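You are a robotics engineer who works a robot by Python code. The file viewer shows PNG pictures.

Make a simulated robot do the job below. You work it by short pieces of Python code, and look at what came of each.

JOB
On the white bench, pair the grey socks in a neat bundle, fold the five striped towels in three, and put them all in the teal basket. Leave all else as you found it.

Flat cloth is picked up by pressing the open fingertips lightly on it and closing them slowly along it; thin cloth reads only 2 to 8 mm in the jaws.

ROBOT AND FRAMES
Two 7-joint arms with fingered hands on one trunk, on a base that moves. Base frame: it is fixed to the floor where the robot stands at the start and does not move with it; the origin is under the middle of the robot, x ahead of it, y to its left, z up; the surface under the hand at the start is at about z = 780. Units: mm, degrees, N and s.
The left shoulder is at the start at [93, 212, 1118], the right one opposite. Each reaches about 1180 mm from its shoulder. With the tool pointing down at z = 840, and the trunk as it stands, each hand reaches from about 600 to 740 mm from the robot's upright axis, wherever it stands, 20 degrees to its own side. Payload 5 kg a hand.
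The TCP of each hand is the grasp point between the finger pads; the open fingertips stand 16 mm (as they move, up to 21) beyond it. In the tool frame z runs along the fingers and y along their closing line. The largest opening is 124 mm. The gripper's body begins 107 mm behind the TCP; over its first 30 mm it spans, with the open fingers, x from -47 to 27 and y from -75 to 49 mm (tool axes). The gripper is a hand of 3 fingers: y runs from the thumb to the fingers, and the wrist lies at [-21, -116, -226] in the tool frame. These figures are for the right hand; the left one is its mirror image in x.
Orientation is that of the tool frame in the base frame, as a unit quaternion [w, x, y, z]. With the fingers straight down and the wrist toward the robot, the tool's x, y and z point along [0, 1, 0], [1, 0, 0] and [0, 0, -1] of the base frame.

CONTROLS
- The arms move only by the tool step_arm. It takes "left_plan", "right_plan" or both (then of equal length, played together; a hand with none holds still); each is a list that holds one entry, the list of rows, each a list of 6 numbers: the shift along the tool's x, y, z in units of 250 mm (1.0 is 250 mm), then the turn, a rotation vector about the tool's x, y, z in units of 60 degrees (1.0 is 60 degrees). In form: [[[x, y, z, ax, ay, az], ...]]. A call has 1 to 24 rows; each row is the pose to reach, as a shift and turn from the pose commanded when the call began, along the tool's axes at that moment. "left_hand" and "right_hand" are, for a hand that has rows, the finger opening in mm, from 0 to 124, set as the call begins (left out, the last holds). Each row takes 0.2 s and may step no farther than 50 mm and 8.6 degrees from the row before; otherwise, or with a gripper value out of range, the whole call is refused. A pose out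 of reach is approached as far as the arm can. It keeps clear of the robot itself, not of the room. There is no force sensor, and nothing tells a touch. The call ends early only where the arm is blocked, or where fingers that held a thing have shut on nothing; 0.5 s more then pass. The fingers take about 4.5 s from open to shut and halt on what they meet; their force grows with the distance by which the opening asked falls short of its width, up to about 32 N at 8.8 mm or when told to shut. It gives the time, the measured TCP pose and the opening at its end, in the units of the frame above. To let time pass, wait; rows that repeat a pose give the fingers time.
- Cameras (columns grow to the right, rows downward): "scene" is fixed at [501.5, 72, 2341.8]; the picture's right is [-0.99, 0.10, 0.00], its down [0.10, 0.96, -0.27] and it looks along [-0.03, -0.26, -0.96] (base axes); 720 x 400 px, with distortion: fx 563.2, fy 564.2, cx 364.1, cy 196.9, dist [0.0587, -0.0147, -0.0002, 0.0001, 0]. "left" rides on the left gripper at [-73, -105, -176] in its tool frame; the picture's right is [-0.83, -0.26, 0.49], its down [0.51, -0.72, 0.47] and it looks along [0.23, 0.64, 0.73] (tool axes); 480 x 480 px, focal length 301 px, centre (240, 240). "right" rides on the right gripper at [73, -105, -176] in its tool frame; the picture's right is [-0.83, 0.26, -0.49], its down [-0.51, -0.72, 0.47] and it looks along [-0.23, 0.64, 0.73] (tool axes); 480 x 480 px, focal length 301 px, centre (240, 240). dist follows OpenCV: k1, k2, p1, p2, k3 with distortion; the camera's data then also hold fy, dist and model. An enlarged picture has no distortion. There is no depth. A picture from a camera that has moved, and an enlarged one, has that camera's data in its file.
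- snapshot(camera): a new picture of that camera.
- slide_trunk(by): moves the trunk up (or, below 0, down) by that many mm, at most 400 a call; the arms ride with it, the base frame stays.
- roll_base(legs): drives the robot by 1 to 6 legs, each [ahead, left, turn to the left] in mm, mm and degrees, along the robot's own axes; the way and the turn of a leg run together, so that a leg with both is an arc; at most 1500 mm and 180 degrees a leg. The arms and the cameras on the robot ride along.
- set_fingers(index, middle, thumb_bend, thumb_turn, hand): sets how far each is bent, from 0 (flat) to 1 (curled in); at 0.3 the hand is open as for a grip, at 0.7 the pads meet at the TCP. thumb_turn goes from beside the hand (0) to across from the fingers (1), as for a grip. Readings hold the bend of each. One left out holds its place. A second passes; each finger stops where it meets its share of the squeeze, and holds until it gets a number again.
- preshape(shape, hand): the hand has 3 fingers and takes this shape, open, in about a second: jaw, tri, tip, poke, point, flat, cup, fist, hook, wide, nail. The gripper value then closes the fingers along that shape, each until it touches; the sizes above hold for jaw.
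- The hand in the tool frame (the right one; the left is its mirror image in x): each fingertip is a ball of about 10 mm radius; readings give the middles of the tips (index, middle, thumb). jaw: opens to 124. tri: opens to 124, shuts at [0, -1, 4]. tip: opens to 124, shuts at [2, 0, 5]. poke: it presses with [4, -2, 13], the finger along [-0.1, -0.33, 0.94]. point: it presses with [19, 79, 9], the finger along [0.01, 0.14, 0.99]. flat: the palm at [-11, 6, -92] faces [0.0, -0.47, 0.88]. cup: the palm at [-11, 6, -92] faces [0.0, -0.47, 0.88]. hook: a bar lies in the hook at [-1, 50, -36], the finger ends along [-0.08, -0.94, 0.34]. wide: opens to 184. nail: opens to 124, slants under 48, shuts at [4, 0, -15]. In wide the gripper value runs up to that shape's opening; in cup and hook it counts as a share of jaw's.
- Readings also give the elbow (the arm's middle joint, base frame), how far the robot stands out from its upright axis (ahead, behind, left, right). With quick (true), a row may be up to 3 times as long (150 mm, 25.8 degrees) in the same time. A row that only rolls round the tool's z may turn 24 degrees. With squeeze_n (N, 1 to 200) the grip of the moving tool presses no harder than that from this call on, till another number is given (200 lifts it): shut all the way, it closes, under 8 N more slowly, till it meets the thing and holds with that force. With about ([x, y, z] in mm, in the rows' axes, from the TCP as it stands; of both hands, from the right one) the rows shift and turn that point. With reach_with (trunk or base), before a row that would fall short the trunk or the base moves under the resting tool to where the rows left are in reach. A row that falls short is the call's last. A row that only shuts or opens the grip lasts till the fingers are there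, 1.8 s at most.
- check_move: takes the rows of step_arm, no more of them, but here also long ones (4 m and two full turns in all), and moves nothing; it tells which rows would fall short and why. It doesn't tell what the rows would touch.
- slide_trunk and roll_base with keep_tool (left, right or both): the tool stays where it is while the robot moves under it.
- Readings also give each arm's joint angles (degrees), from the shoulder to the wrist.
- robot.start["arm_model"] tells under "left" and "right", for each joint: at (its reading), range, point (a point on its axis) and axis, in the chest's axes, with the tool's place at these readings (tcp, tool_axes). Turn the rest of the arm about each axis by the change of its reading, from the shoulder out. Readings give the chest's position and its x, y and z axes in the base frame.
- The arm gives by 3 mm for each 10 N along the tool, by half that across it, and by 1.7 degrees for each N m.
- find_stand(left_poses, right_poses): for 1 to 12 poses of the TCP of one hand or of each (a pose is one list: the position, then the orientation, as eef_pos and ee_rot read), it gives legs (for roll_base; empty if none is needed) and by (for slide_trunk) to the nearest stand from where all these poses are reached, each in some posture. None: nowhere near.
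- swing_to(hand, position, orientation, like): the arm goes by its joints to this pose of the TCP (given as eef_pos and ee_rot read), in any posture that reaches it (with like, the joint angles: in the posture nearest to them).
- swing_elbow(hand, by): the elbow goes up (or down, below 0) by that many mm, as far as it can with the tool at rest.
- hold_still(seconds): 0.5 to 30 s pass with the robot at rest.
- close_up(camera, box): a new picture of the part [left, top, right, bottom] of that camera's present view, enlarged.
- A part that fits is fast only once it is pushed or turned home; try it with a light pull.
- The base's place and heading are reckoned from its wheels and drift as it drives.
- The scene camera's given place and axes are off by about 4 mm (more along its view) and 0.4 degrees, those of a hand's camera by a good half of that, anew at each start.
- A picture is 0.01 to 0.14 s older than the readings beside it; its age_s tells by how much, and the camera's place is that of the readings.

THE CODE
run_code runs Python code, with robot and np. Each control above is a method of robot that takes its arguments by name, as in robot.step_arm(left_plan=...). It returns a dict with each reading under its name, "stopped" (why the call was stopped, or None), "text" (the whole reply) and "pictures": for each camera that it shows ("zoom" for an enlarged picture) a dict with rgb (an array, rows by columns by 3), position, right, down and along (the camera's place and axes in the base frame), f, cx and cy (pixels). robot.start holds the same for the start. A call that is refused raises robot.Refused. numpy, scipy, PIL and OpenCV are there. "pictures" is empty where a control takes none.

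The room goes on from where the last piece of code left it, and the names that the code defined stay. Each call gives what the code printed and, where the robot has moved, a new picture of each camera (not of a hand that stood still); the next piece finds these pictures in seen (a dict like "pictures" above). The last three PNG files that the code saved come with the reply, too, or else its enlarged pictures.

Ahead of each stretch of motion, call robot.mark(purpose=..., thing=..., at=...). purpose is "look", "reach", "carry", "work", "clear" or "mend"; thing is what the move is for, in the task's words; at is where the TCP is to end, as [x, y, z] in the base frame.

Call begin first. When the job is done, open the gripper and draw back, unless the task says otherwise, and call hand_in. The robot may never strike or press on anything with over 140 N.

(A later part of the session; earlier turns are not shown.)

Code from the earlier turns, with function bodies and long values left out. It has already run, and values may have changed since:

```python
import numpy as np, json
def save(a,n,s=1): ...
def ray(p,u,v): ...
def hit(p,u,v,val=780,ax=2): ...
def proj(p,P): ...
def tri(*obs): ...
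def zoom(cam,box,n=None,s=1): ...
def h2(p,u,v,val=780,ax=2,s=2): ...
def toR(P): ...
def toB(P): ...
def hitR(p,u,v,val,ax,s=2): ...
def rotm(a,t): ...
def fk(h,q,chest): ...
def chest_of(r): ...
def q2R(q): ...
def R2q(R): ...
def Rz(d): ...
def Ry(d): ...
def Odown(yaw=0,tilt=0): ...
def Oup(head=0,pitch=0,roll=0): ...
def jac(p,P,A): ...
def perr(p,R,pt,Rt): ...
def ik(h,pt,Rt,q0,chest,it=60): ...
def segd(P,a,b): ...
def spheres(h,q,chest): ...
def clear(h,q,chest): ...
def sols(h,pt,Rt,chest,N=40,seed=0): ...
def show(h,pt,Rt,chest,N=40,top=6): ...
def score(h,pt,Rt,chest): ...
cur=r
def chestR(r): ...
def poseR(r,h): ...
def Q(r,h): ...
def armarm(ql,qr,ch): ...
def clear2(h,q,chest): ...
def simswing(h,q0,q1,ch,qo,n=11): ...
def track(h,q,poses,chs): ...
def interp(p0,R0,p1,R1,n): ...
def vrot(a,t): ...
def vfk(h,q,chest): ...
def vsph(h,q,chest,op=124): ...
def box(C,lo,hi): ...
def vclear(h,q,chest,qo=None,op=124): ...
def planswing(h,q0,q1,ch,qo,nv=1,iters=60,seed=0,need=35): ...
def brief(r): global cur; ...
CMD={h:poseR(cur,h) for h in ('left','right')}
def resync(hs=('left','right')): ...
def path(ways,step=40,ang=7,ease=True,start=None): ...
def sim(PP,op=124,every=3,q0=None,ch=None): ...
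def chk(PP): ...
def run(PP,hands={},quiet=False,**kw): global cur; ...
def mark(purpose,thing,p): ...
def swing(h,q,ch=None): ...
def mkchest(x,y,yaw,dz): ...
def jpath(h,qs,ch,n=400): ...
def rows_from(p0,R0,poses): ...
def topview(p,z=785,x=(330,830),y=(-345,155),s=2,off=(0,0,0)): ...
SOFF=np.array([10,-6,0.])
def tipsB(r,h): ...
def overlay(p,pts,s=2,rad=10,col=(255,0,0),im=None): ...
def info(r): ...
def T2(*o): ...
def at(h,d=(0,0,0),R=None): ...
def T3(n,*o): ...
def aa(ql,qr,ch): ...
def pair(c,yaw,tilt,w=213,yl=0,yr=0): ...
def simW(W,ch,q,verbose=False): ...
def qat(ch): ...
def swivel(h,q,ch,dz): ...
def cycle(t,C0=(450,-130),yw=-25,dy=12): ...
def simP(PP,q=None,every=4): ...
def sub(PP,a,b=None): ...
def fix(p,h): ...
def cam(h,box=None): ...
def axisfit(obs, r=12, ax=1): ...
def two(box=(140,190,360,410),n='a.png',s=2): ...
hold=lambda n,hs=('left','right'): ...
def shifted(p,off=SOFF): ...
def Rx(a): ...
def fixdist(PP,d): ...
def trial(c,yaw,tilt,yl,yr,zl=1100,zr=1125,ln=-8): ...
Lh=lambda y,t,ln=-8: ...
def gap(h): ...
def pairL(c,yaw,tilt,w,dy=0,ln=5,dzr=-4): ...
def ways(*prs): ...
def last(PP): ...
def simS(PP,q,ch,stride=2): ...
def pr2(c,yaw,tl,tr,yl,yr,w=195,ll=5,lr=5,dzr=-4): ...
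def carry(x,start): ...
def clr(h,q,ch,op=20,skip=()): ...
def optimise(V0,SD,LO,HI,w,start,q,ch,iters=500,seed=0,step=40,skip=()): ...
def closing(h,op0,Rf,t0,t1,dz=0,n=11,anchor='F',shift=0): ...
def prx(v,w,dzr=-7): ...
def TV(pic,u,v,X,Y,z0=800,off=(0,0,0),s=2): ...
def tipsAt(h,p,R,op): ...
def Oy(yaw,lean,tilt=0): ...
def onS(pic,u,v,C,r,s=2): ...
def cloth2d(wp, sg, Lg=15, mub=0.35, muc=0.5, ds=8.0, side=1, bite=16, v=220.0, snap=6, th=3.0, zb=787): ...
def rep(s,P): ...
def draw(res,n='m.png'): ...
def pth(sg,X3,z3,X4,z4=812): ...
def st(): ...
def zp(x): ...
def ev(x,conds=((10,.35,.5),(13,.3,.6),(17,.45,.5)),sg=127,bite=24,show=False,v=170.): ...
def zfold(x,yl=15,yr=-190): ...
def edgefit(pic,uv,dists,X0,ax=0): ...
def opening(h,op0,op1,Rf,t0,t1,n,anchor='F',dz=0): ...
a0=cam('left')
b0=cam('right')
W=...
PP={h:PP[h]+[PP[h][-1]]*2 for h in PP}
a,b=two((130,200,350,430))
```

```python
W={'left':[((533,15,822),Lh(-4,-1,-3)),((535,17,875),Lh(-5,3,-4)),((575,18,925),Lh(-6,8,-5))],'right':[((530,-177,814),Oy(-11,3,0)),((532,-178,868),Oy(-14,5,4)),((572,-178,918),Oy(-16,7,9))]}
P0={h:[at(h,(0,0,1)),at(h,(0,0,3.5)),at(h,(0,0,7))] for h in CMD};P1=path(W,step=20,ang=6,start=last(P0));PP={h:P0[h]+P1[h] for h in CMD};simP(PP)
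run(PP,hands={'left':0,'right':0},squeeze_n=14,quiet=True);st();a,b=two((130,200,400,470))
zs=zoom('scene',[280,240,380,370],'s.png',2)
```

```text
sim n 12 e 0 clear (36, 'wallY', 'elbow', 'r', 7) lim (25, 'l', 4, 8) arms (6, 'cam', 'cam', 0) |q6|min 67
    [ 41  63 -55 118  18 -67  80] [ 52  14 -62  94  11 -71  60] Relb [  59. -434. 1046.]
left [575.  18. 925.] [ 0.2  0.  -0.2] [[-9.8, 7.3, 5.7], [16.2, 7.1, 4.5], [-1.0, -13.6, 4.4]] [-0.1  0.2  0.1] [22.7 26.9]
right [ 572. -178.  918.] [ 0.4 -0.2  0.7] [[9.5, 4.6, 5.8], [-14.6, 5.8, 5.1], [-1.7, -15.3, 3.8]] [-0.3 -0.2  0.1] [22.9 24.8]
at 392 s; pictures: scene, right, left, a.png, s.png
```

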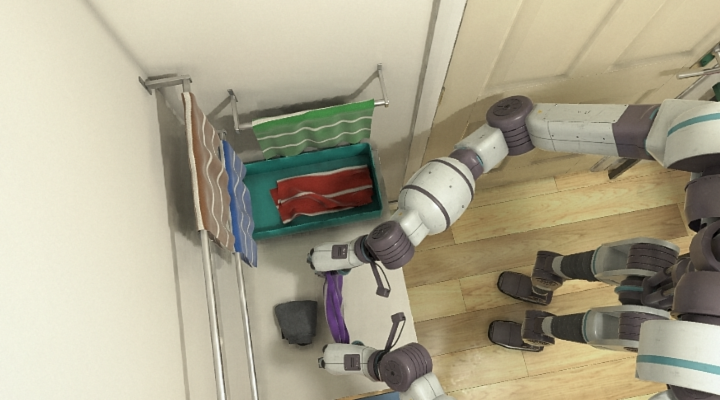

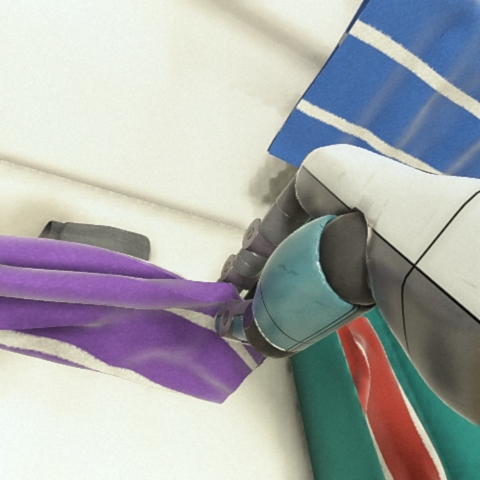

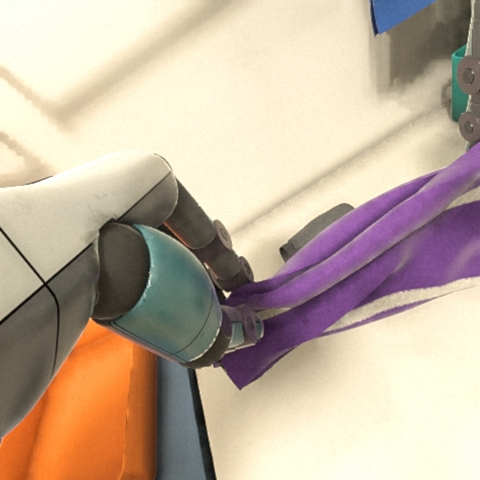

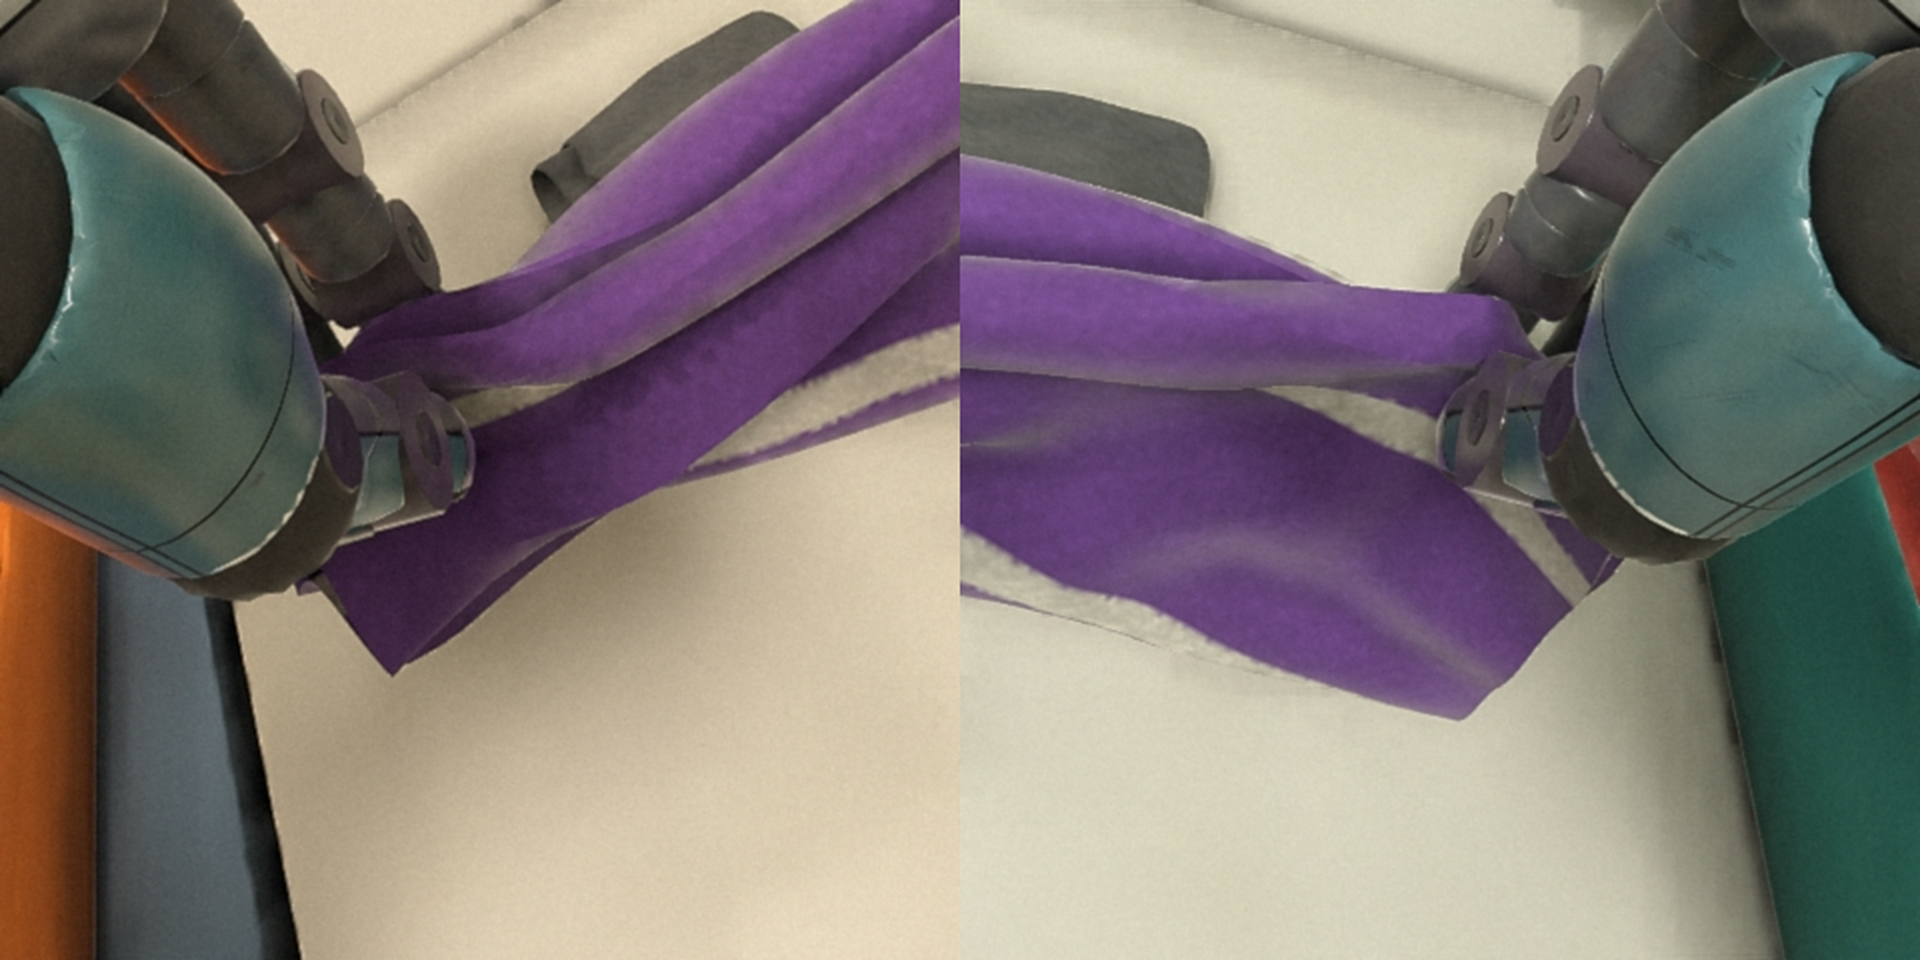

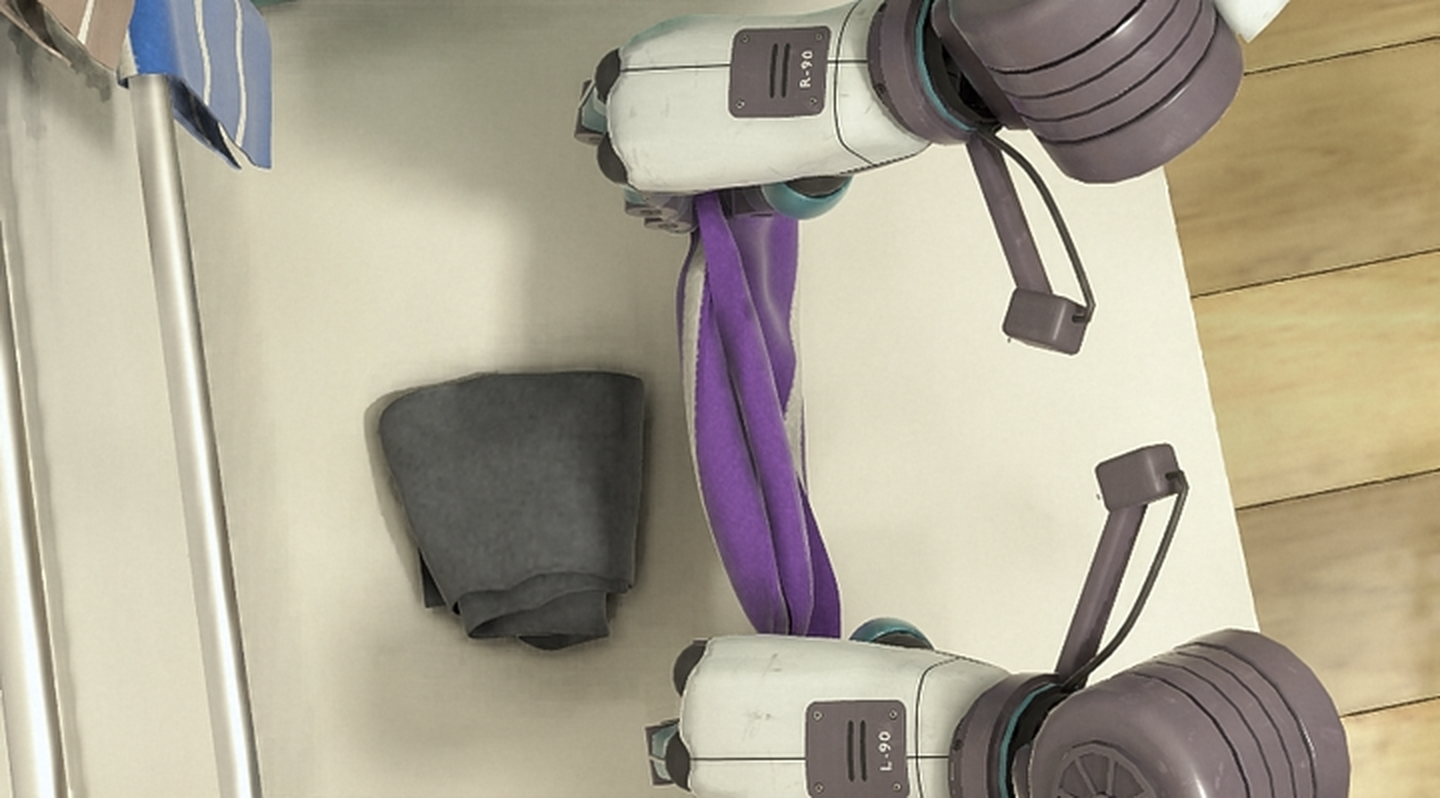

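```python
W={'left':[((525,17,880),Lh(-5,3,-4)),((540,16,835),Lh(-4,0,-3)),((562,16,803),Lh(-3,-2,-2))],'right':[((522,-178,888),Oy(-14,6,4)),((538,-178,845),Oy(-13,5,1)),((560,-178,812),Oy(-12,4,0))]}
PP=path(W,step=20,ang=6);simP(PP);run(PP,quiet=True);st()
run(hold(4,('left',)),hands={'left':15},quiet=True);st();a=cam('left',[150,210,330,420])
run({'left':[at('left',(0,0,4)),at('left',(0,0,8))]},quiet=True);b=cam('left',[150,210,330,420]);save(np.hstack([a['rgb'],b['rgb']]),'a.png',2)
```

```text
sim n 10 e 0 clear (29, 'wallY', 'elbow', 'r', 3) lim (24, 'l', 4, 1) arms (9, 'cam', 'cam', 9) |q6|min 66
    [ 39  56 -59 106  21 -66  77] [ 50  12 -65  83  17 -66  52] Relb [  58. -417. 1036.]
left [562.  16. 803.] [-0.  -0.4  0.6] [[-9.8, 7.3, 5.7], [16.2, 7.1, 4.5], [-0.4, -14.1, 4.0]] [ 0.1  0.1 -0.2] [23.4 26.9]
right [ 560. -178.  812.] [-0.6 -0.1  1.4] [[8.5, 4.6, 6.0], [-14.6, 5.8, 5.1], [-1.7, -15.3, 3.8]] [-0.3 -0.   0. ] [22.5 24.8]
left [562.  16. 803.] [ 0.6  0.4 -0.1] [[-9.3, 16.6, 4.7], [15.8, 16.4, 5.3], [0.0, -18.9, 3.8]] [ 0.2  0.1 -0.2] [36.7 38.7]
right [ 560. -178.  812.] [ 0.5 -0.   1. ] [[8.5, 4.6, 6.0], [-14.6, 5.8, 5.1], [-1.7, -15.3, 3.8]] [-0.3 -0.   0. ] [22.5 24.8]
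at 396 s; pictures: scene, right, left, a.png
```

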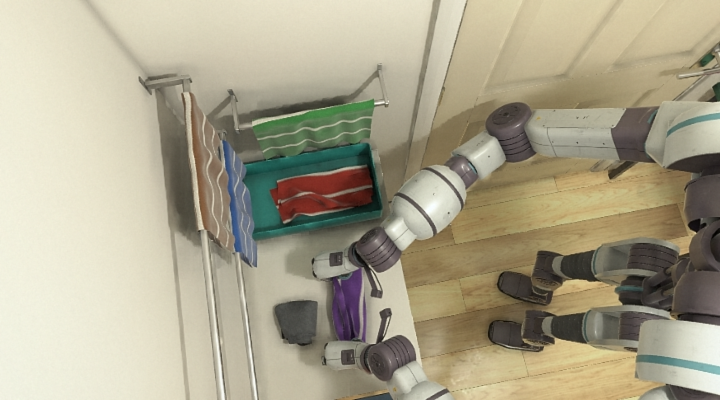

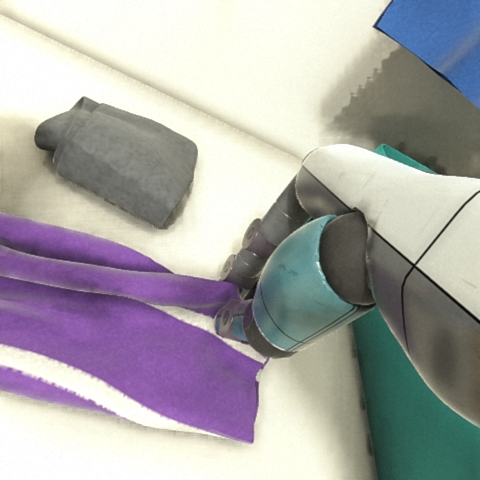

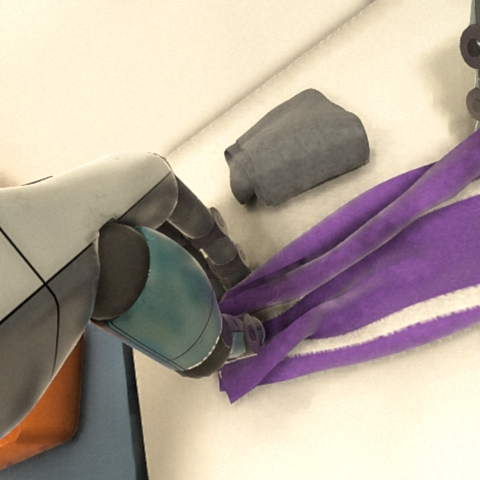

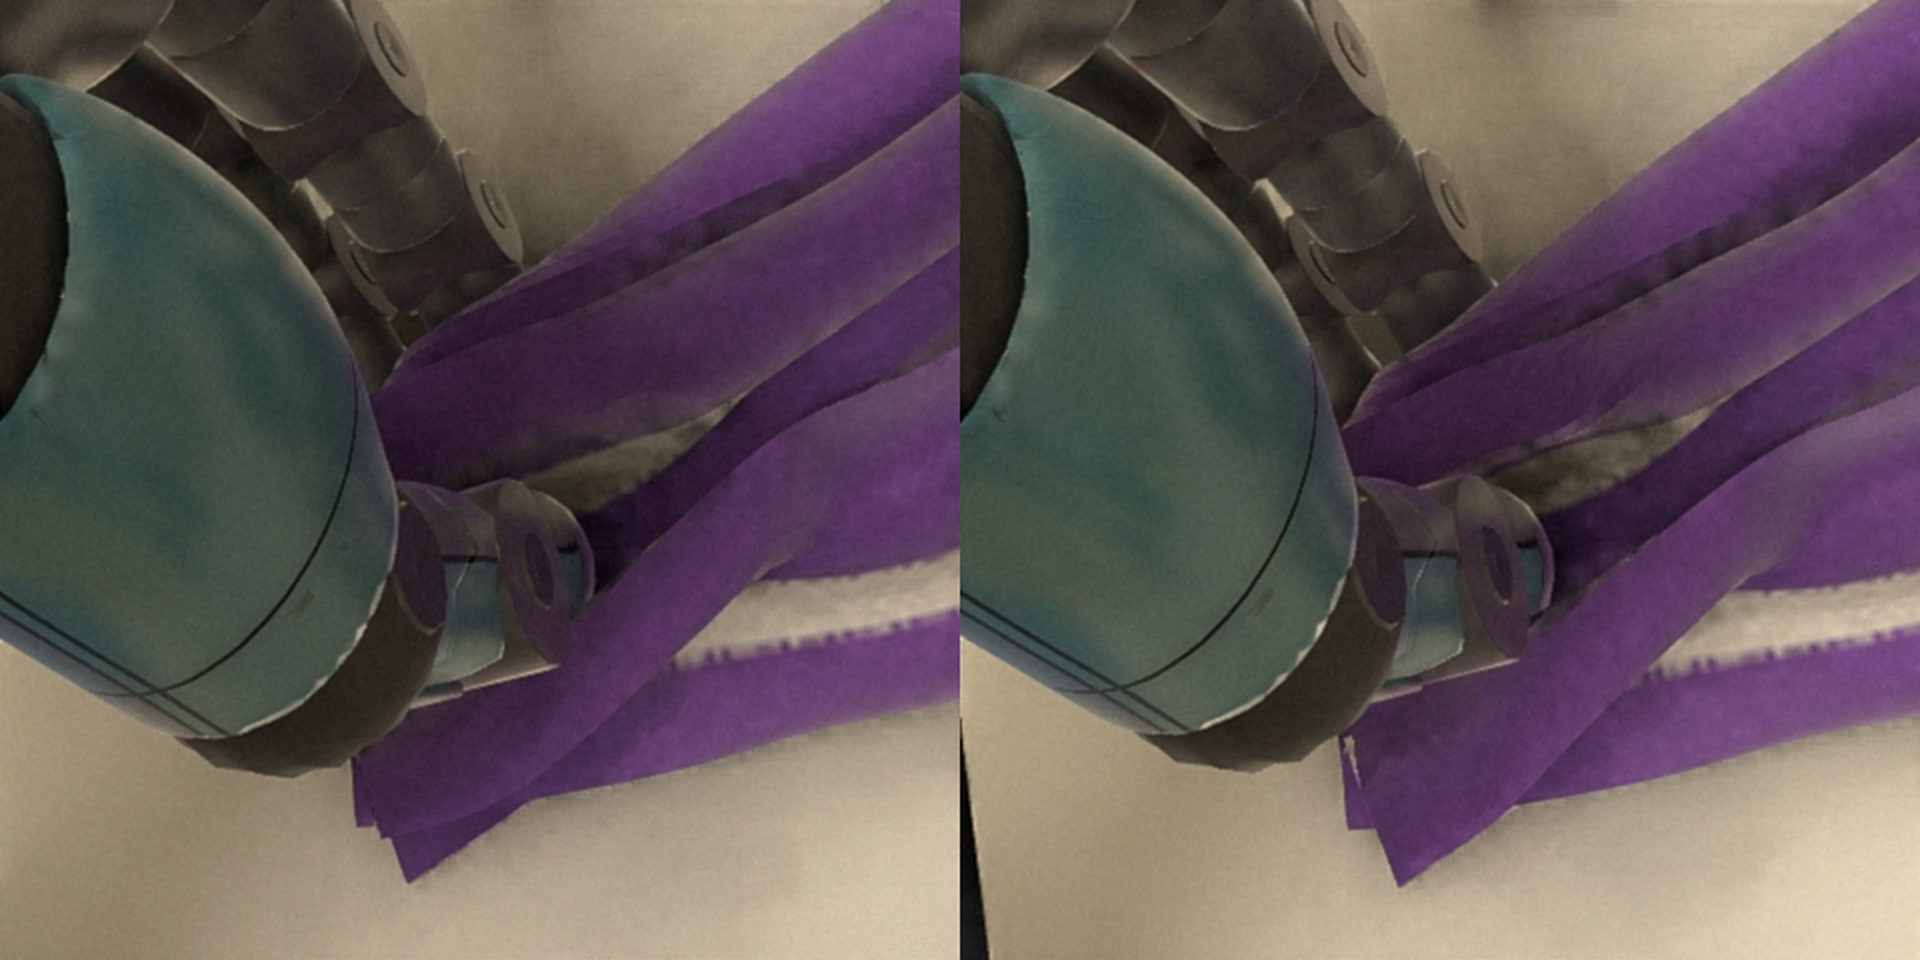

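```python
run({'left':[at('left',(1,0,3)),at('left',(2,0,5))]},quiet=True);a=cam('left',[150,210,330,420])
run(hold(6,('left',)),hands={'left':0},squeeze_n=10,quiet=True);st();b=cam('left',[150,210,330,420]);save(np.hstack([a['rgb'],b['rgb']]),'b.png',2)
W={'left':[((555,17,850),Lh(-4,1,-3)),((560,18,890),Lh(-5,4,-4)),((578,19,930),Lh(-6,8,-5))],'right':[((552,-178,843),Oy(-13,5,2)),((557,-178,883),Oy(-14,6,5)),((575,-178,923),Oy(-16,7,9))]}
PP=path(W,step=22,ang=6);simP(PP)
run(PP,hands={'left':0,'right':0},squeeze_n=13,quiet=True);st();a,b=two((130,200,400,470))
zs=zoom('scene',[280,240,380,370],'s.png',2)
```

```text
left [564.  16. 816.] [ 0.4  0.4 -0.4] [[-8.6, 4.6, 4.7], [15.8, 8.5, 4.6], [-0.5, -14.6, 6.2]] [ 0.2  0.1 -0.2] [20.9 28.3]
right [ 560. -178.  812.] [0.4 0.1 0.9] [[8.5, 4.6, 6.0], [-14.6, 5.8, 5.1], [-1.7, -15.3, 3.8]] [-0.3 -0.   0. ] [22.5 24.8]
sim n 8 e 0 clear (42, 'wallY', 'elbow', 'r', 4) lim (26, 'l', 4, 6) arms (10, 'cam', 'cam', 0) |q6|min 66
    [ 41  63 -54 118  19 -67  79] [ 52  14 -62  94  11 -72  59] Relb [  62. -433. 1048.]
left [578.  19. 930.] [-0.1  0.5 -0.8] [[-8.2, 5.2, 4.9], [15.3, 6.9, 6.3], [0.6, -13.5, 6.6]] [ 0.1 -0.  -0.2] [20.7 25.1]
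right [ 575. -178.  923.] [-0.1  0.1  0.1] [[8.3, 5.2, 6.0], [-14.6, 5.8, 5.1], [-1.7, -15.3, 3.8]] [-0.3  0.  -0. ] [22.9 24.8]
at 402 s; pictures: scene, right, left, b.png, a.png, s.png
```

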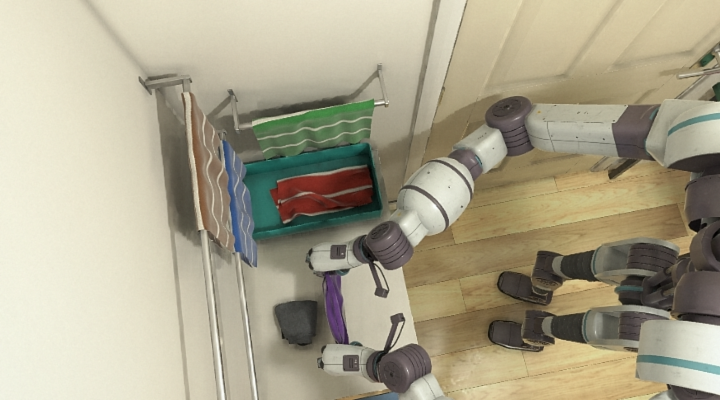

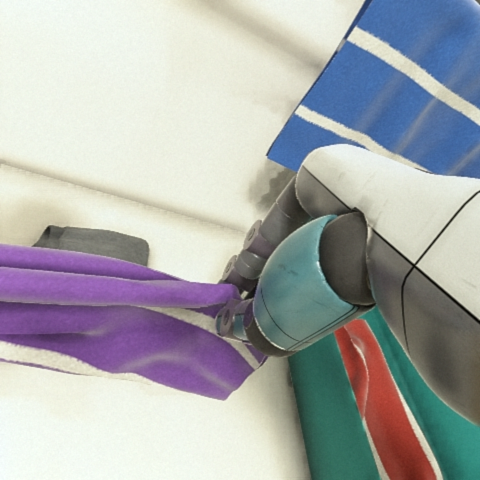

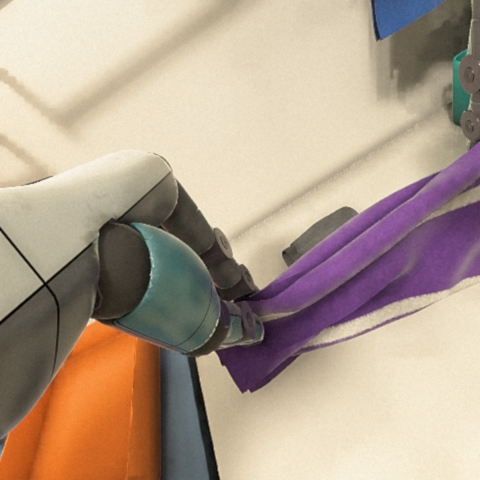

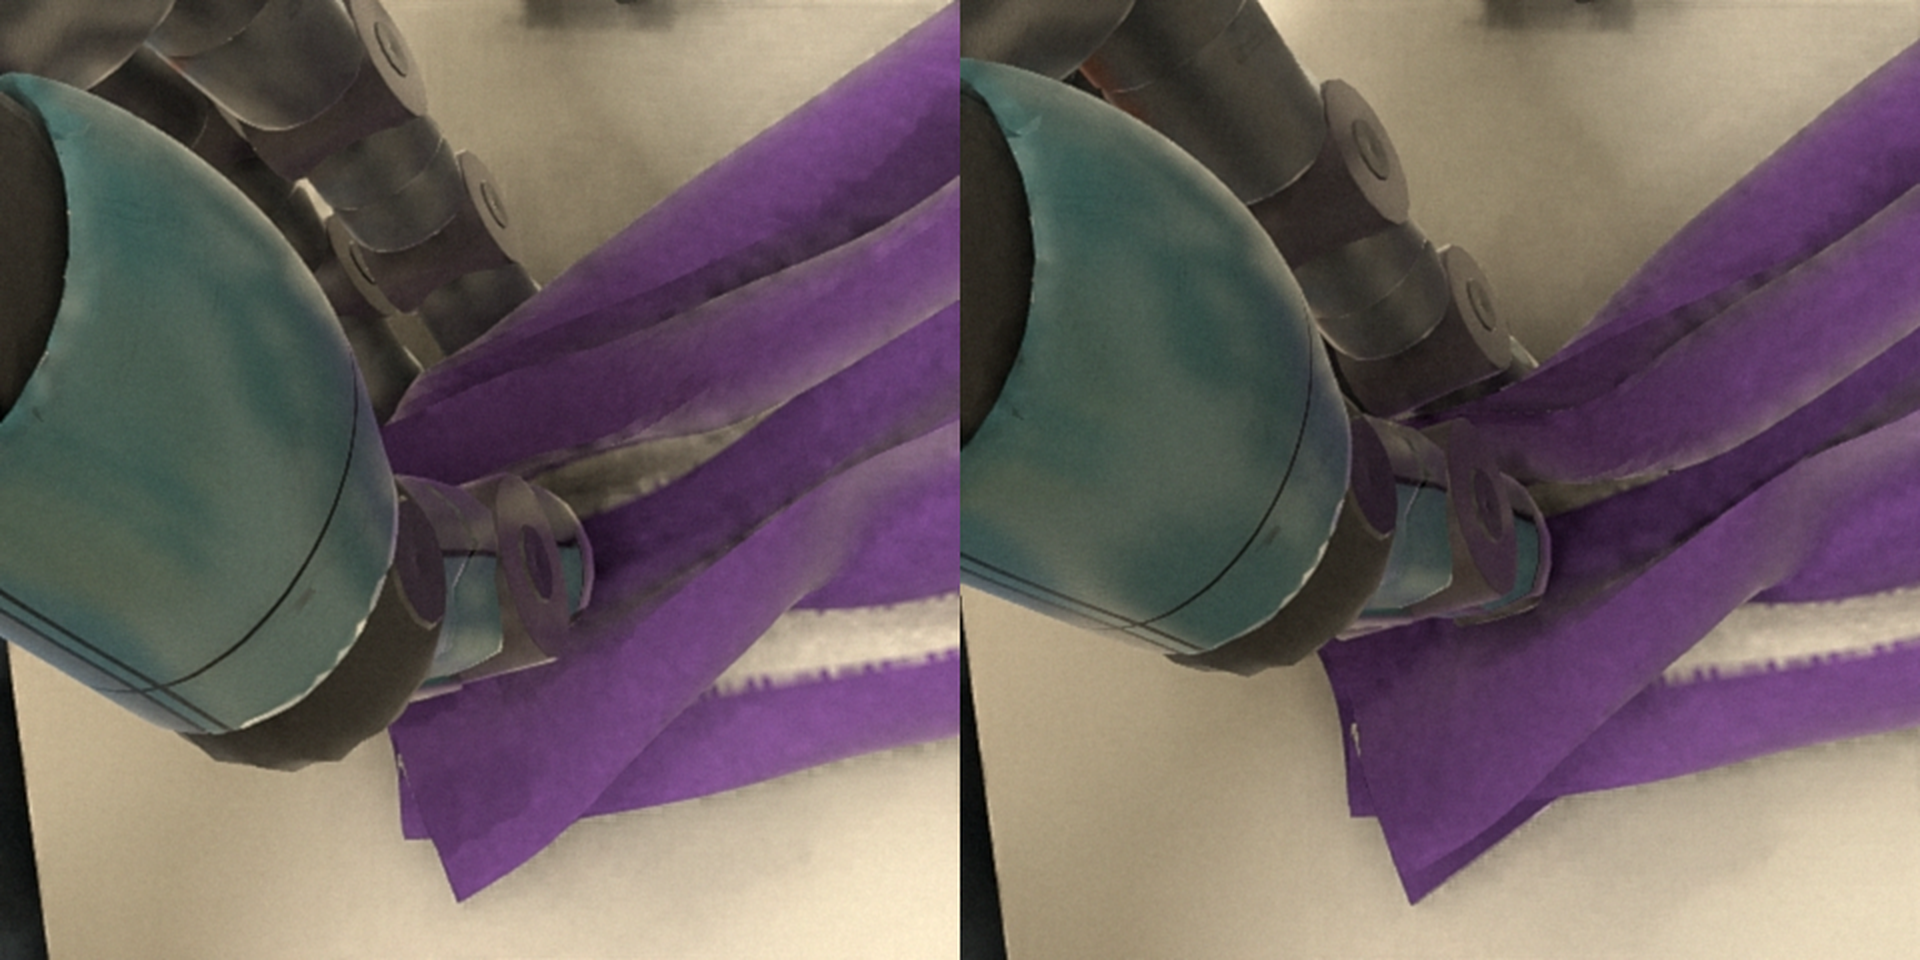

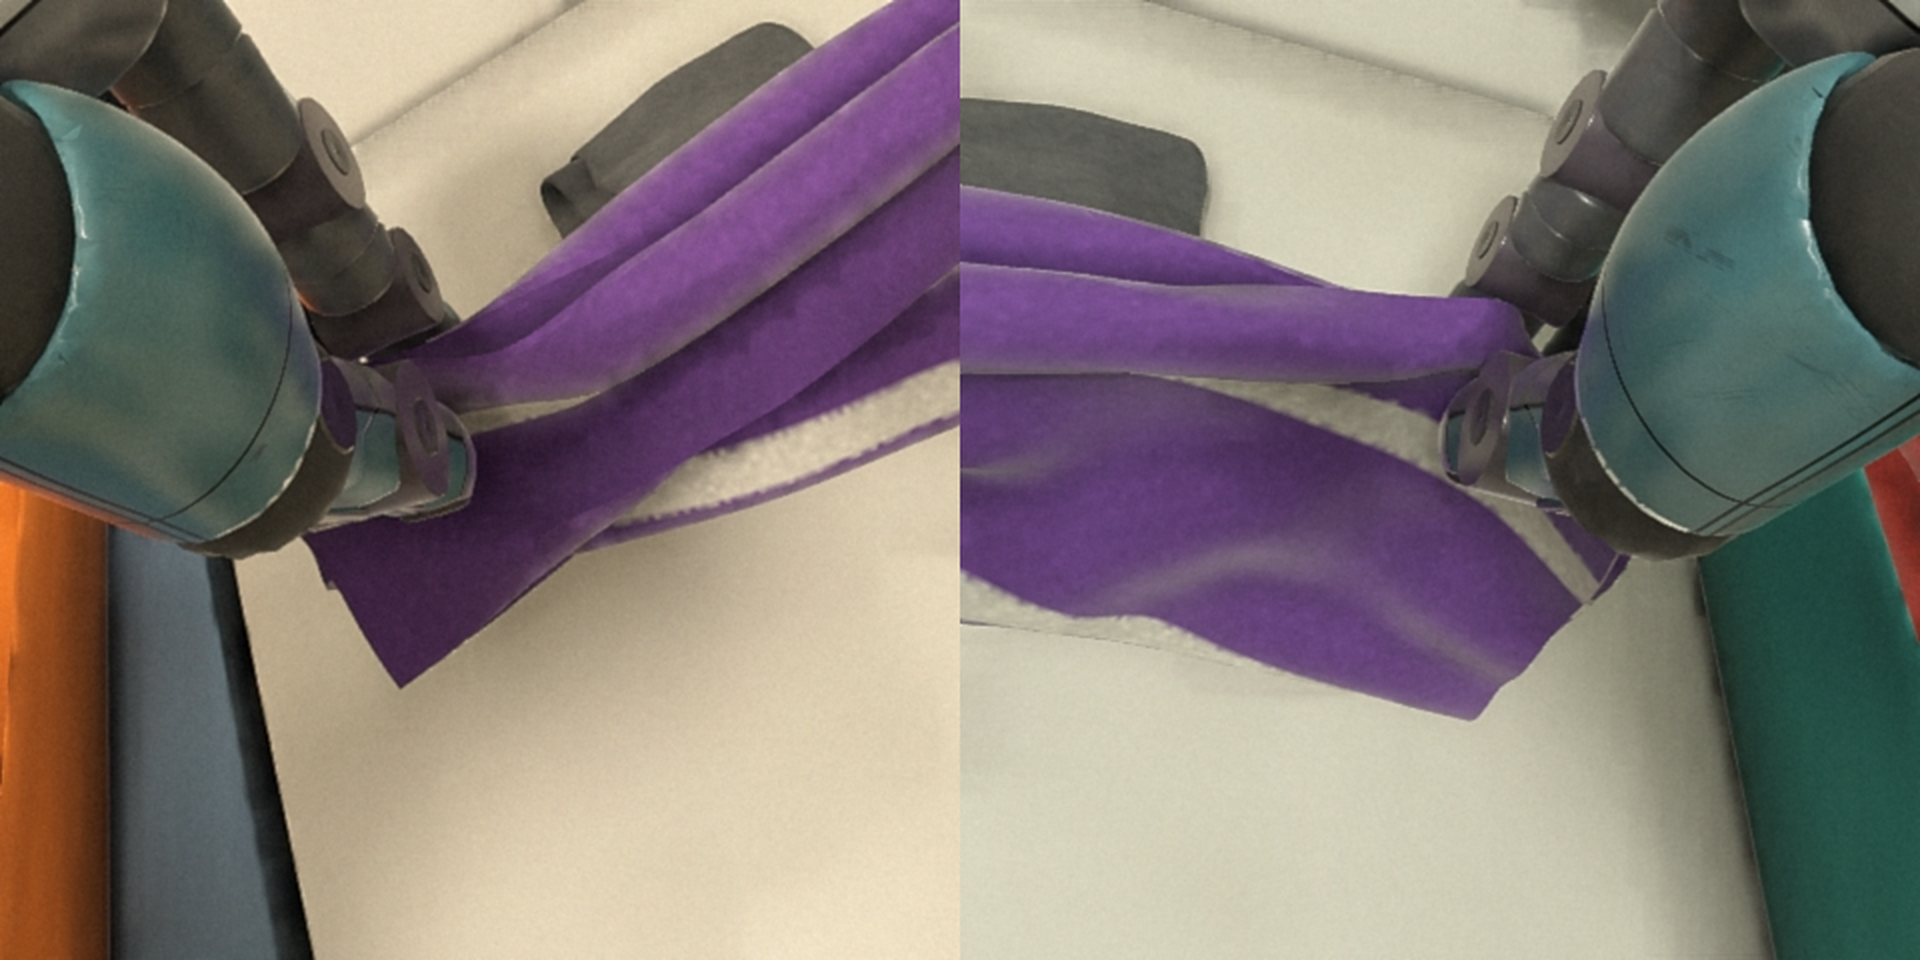

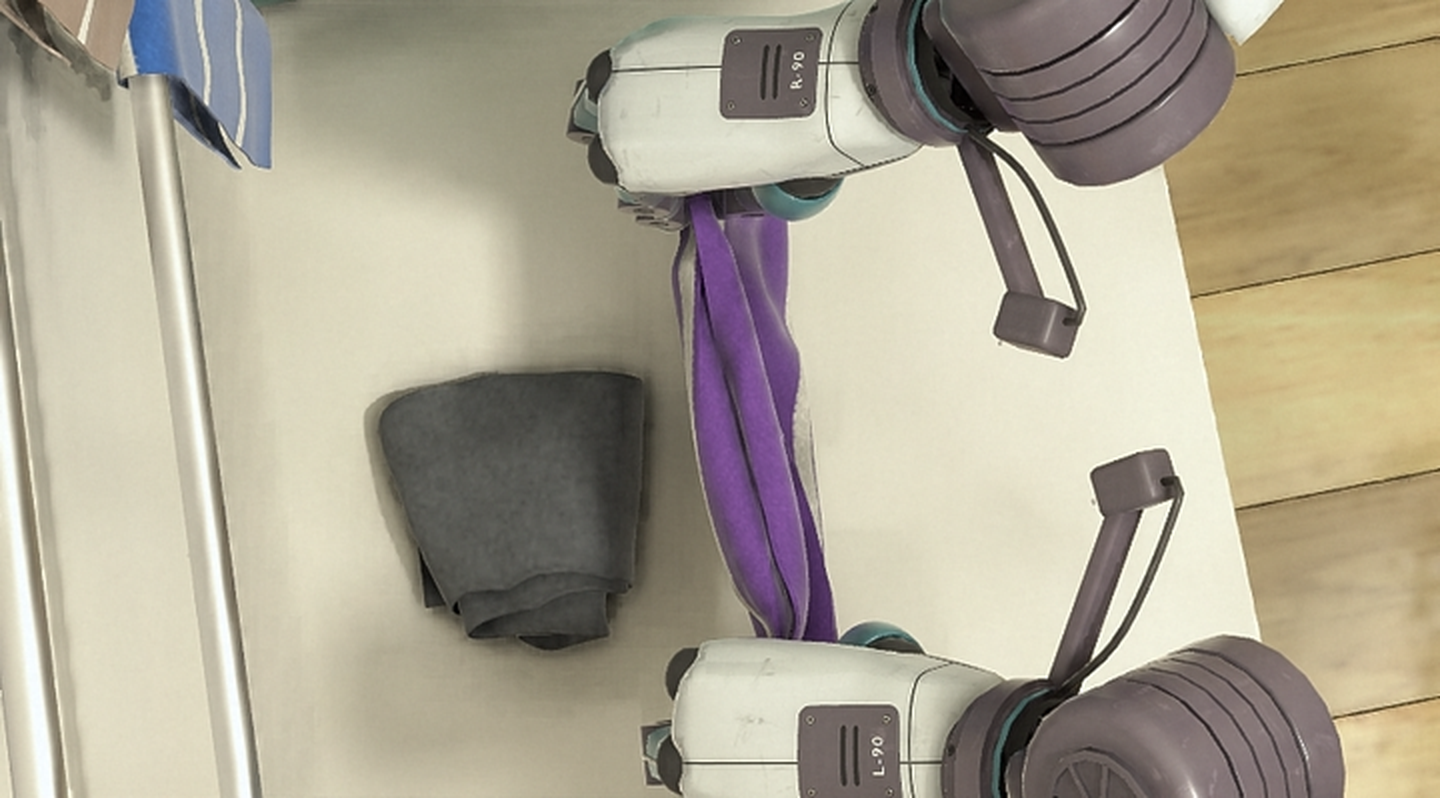

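```python
W={'left':[((540,12,888),Lh(-12,3,-7)),((552,4,840),Lh(-18,0,-7)),((568,2,810),Lh(-20,-2,-6))],'right':[((537,-172,886),Oy(-13,7,4)),((549,-166,833),Oy(-11,7,1)),((566,-164,800),Oy(-10,6,-1))]}
PP=path(W,step=20,ang=5);simP(PP);run(PP,quiet=True);st()
a=cam('left');b=cam('right');save(np.hstack([a['rgb'],b['rgb']]),'a.png',2)
zs=zoom('scene',[300,250,400,370]);save(topview(zs,800,x=(430,660),y=(-270,90),s=4,off=SOFF),'s.png')
```

```text
sim n 10 e 0 clear (36, 'wallY', 'elbow', 'r', 2) lim (25, 'l', 4, 1) arms (26, 'cam', 'cam', 0) |q6|min 49
    [ 42  59 -62 104  28 -49  63] [ 50  11 -65  80  20 -63  50] Relb [  63. -409. 1035.]
left [568.   2. 810.] [-0.5 -0.9  1. ] [[-8.2, 5.2, 4.9], [15.3, 6.9, 6.3], [0.0, -14.3, 5.0]] [-0.1  0.1 -0. ] [21.2 26.2]
right [ 566. -164.  800.] [-0.4  0.   1. ] [[8.3, 5.2, 6.0], [-15.0, 4.9, 4.6], [-1.7, -15.3, 3.8]] [ 0.1  0.1 -0.1] [22.9 24.2]
at 404 s; pictures: scene, right, left, a.png, s.png
```

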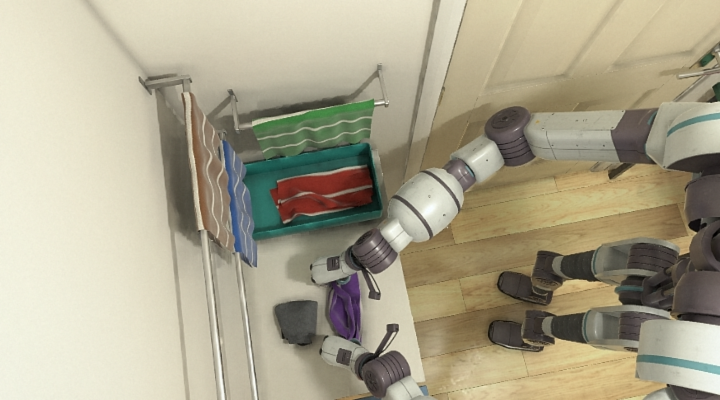

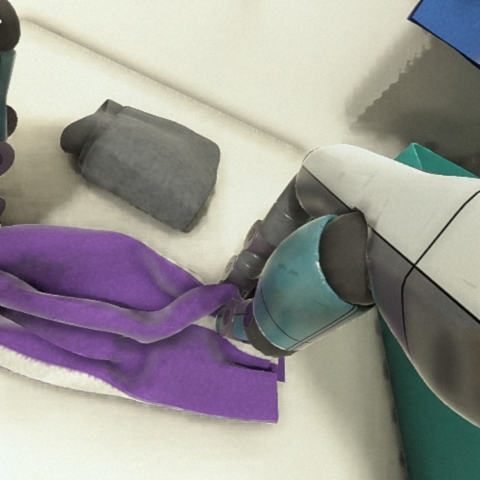

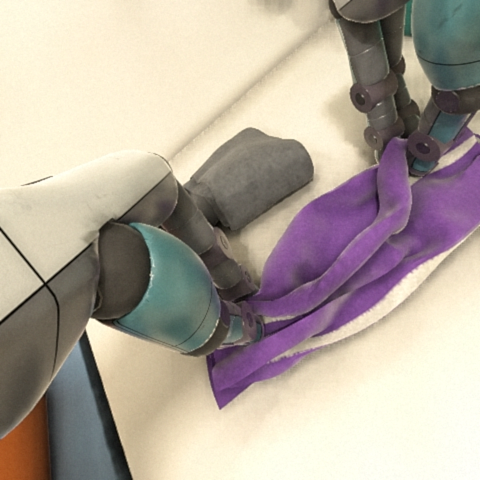

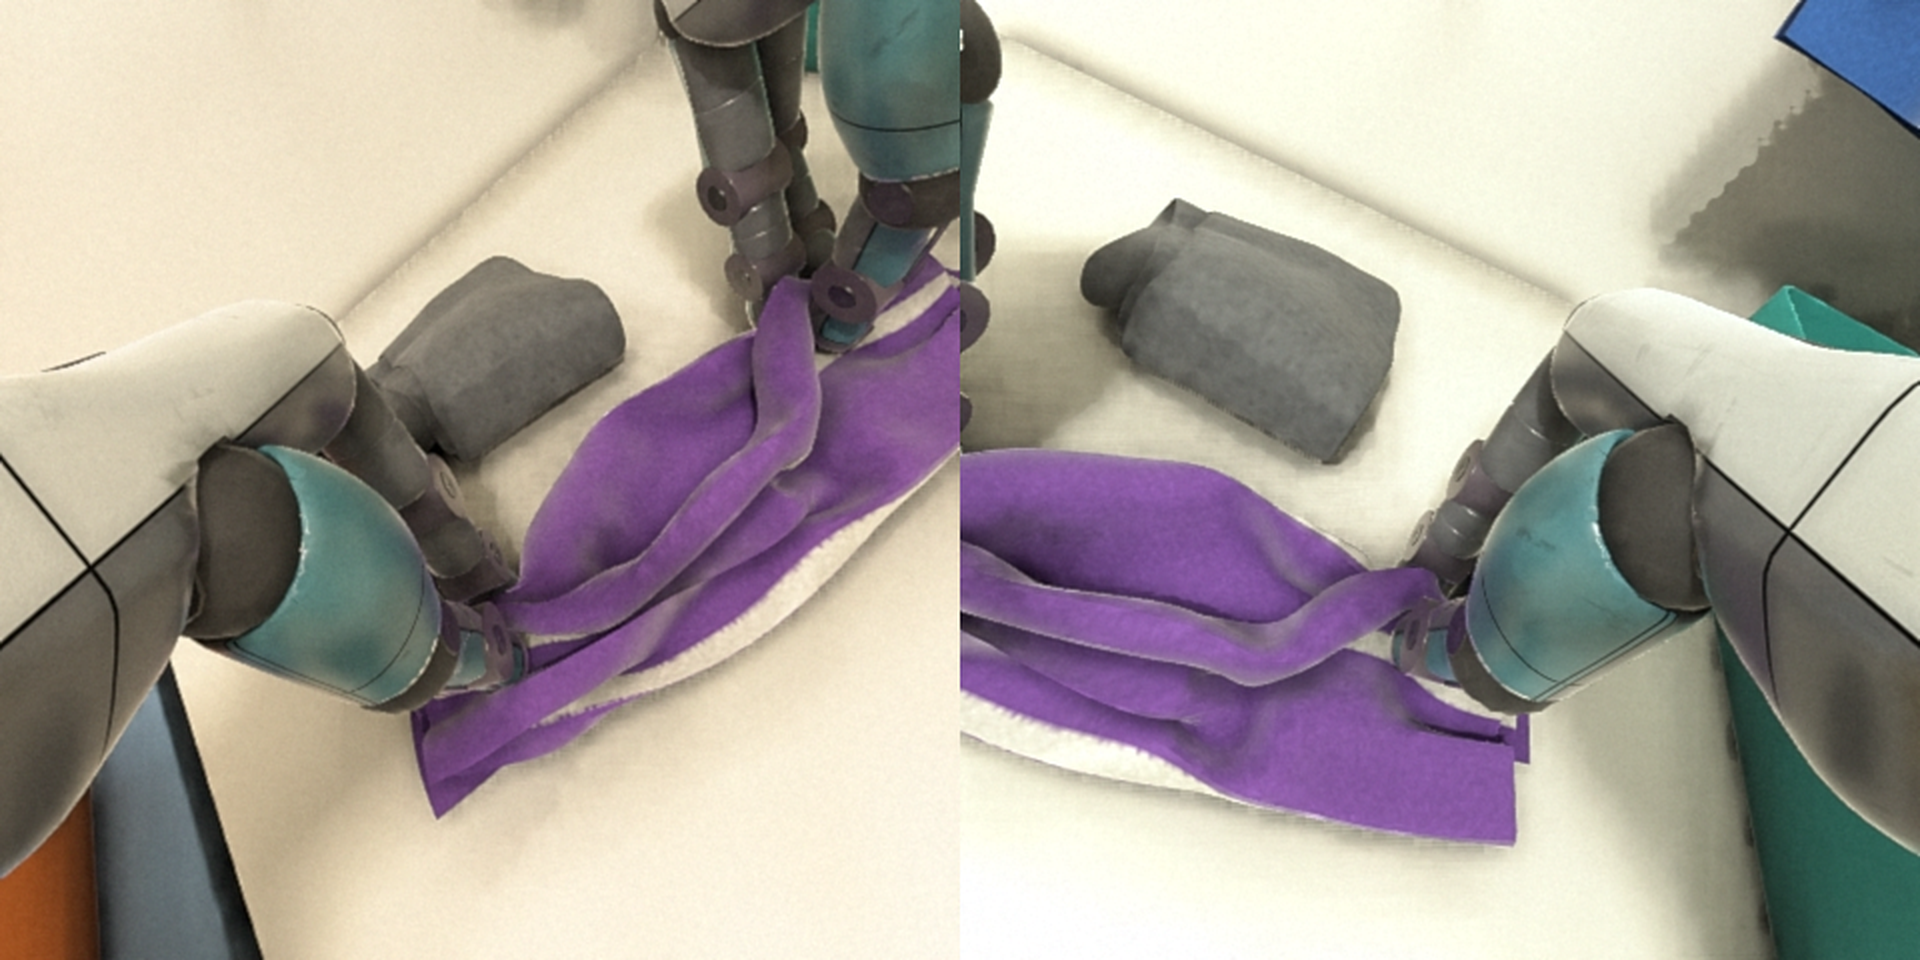

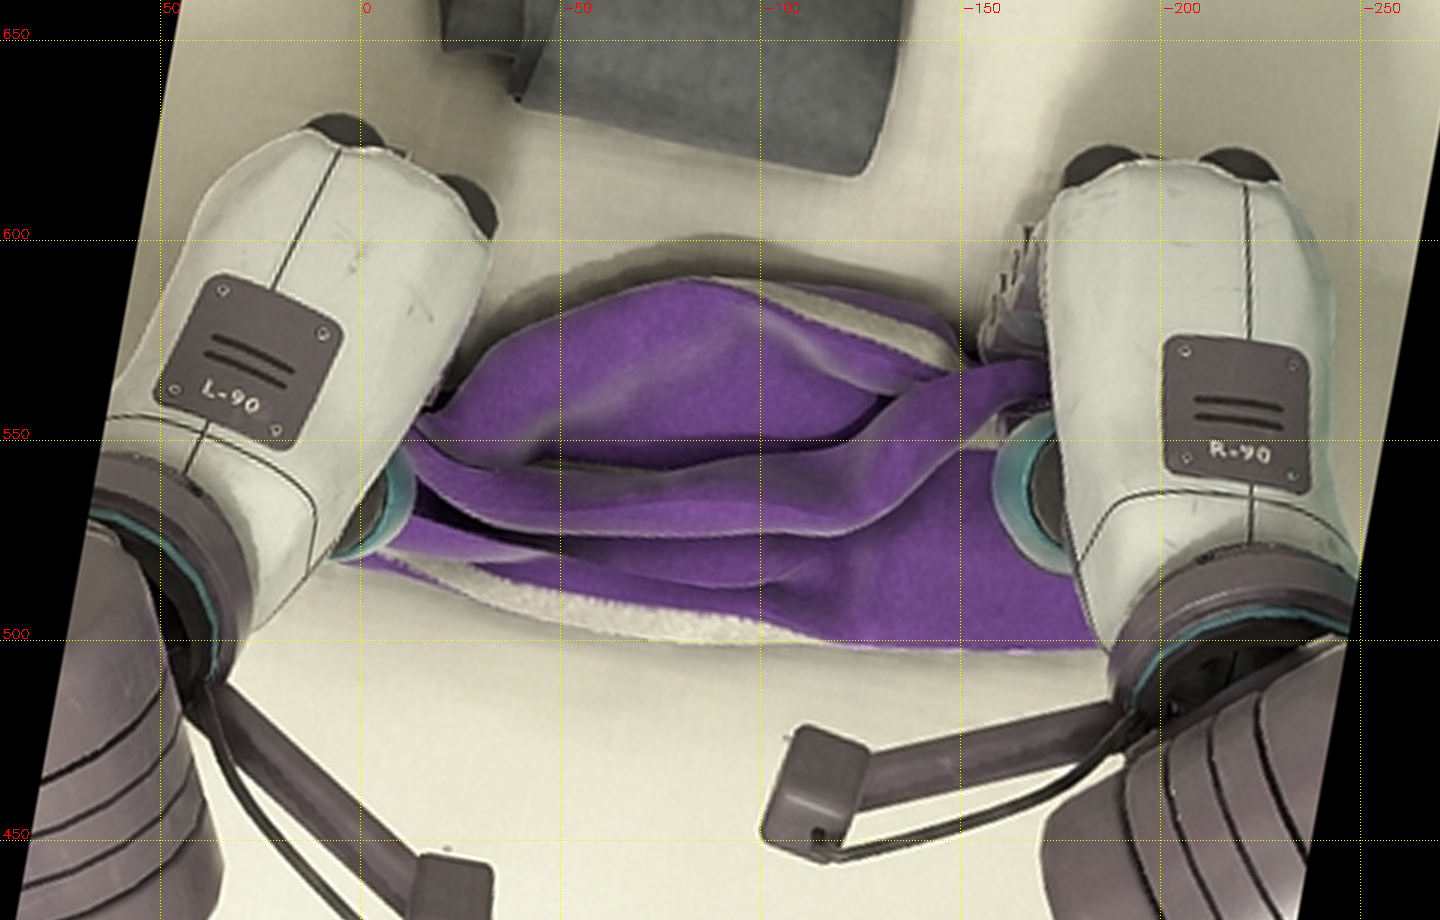

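```python
W={'left':[((568,2,820),Lh(-20,-2,-6)),((562,-6,848),Lh(-18,-1,-6)),((540,-55,850),Lh(-14,0,-6))],'right':[((566,-165,810),Oy(-10,6,-1)),((566,-180,842),Oy(-10,6,0)),((565,-235,860),Oy(-10,8,0))]}
P1=path(W,step=16,ang=5);PP={h:[CMD[h]]*3+P1[h] for h in CMD};simP(PP);run(PP,hands={'left':32,'right':36},quiet=True);st()
a=cam('left');b=cam('right');save(np.hstack([a['rgb'],b['rgb']]),'a.png',2)
zs=zoom('scene',[300,250,400,370]);save(topview(zs,805,x=(430,660),y=(-270,90),s=4,off=SOFF),'s.png')
save(np.hstack([topview(a,808,x=(450,650),y=(-160,40),s=4),topview(b,800,x=(450,650),y=(-230,-30),s=4)]),'t.png')
```

```text
sim n 12 e 0 clear (14, 'wallY', 'elbow', 'r', 11) lim (33, 'l', 4, 10) arms (39, 'cam', 'cam', 0) |q6|min 49
    [ 42  54 -60 111  22 -63  73] [ 53  18 -61  86  27 -64  46] Relb [  46. -464. 1058.]
left [540. -55. 850.] [ 0.5 -0.3 -0.5] [[-8.2, 25.1, 5.0], [15.7, 25.6, 4.7], [0.5, -26.8, 5.0]] [ 0.   0.1 -0.2] [52.6 54.6]
right [ 565. -235.  860.] [ 0.5 -0.2  0.9] [[7.7, 27.1, 4.8], [-14.9, 27.3, 5.2], [-0.2, -29.8, 3.1]] [-0.1 -0.1 -0.1] [57.5 59. ]
at 408 s; pictures: scene, right, left, a.png, s.png, t.png
```

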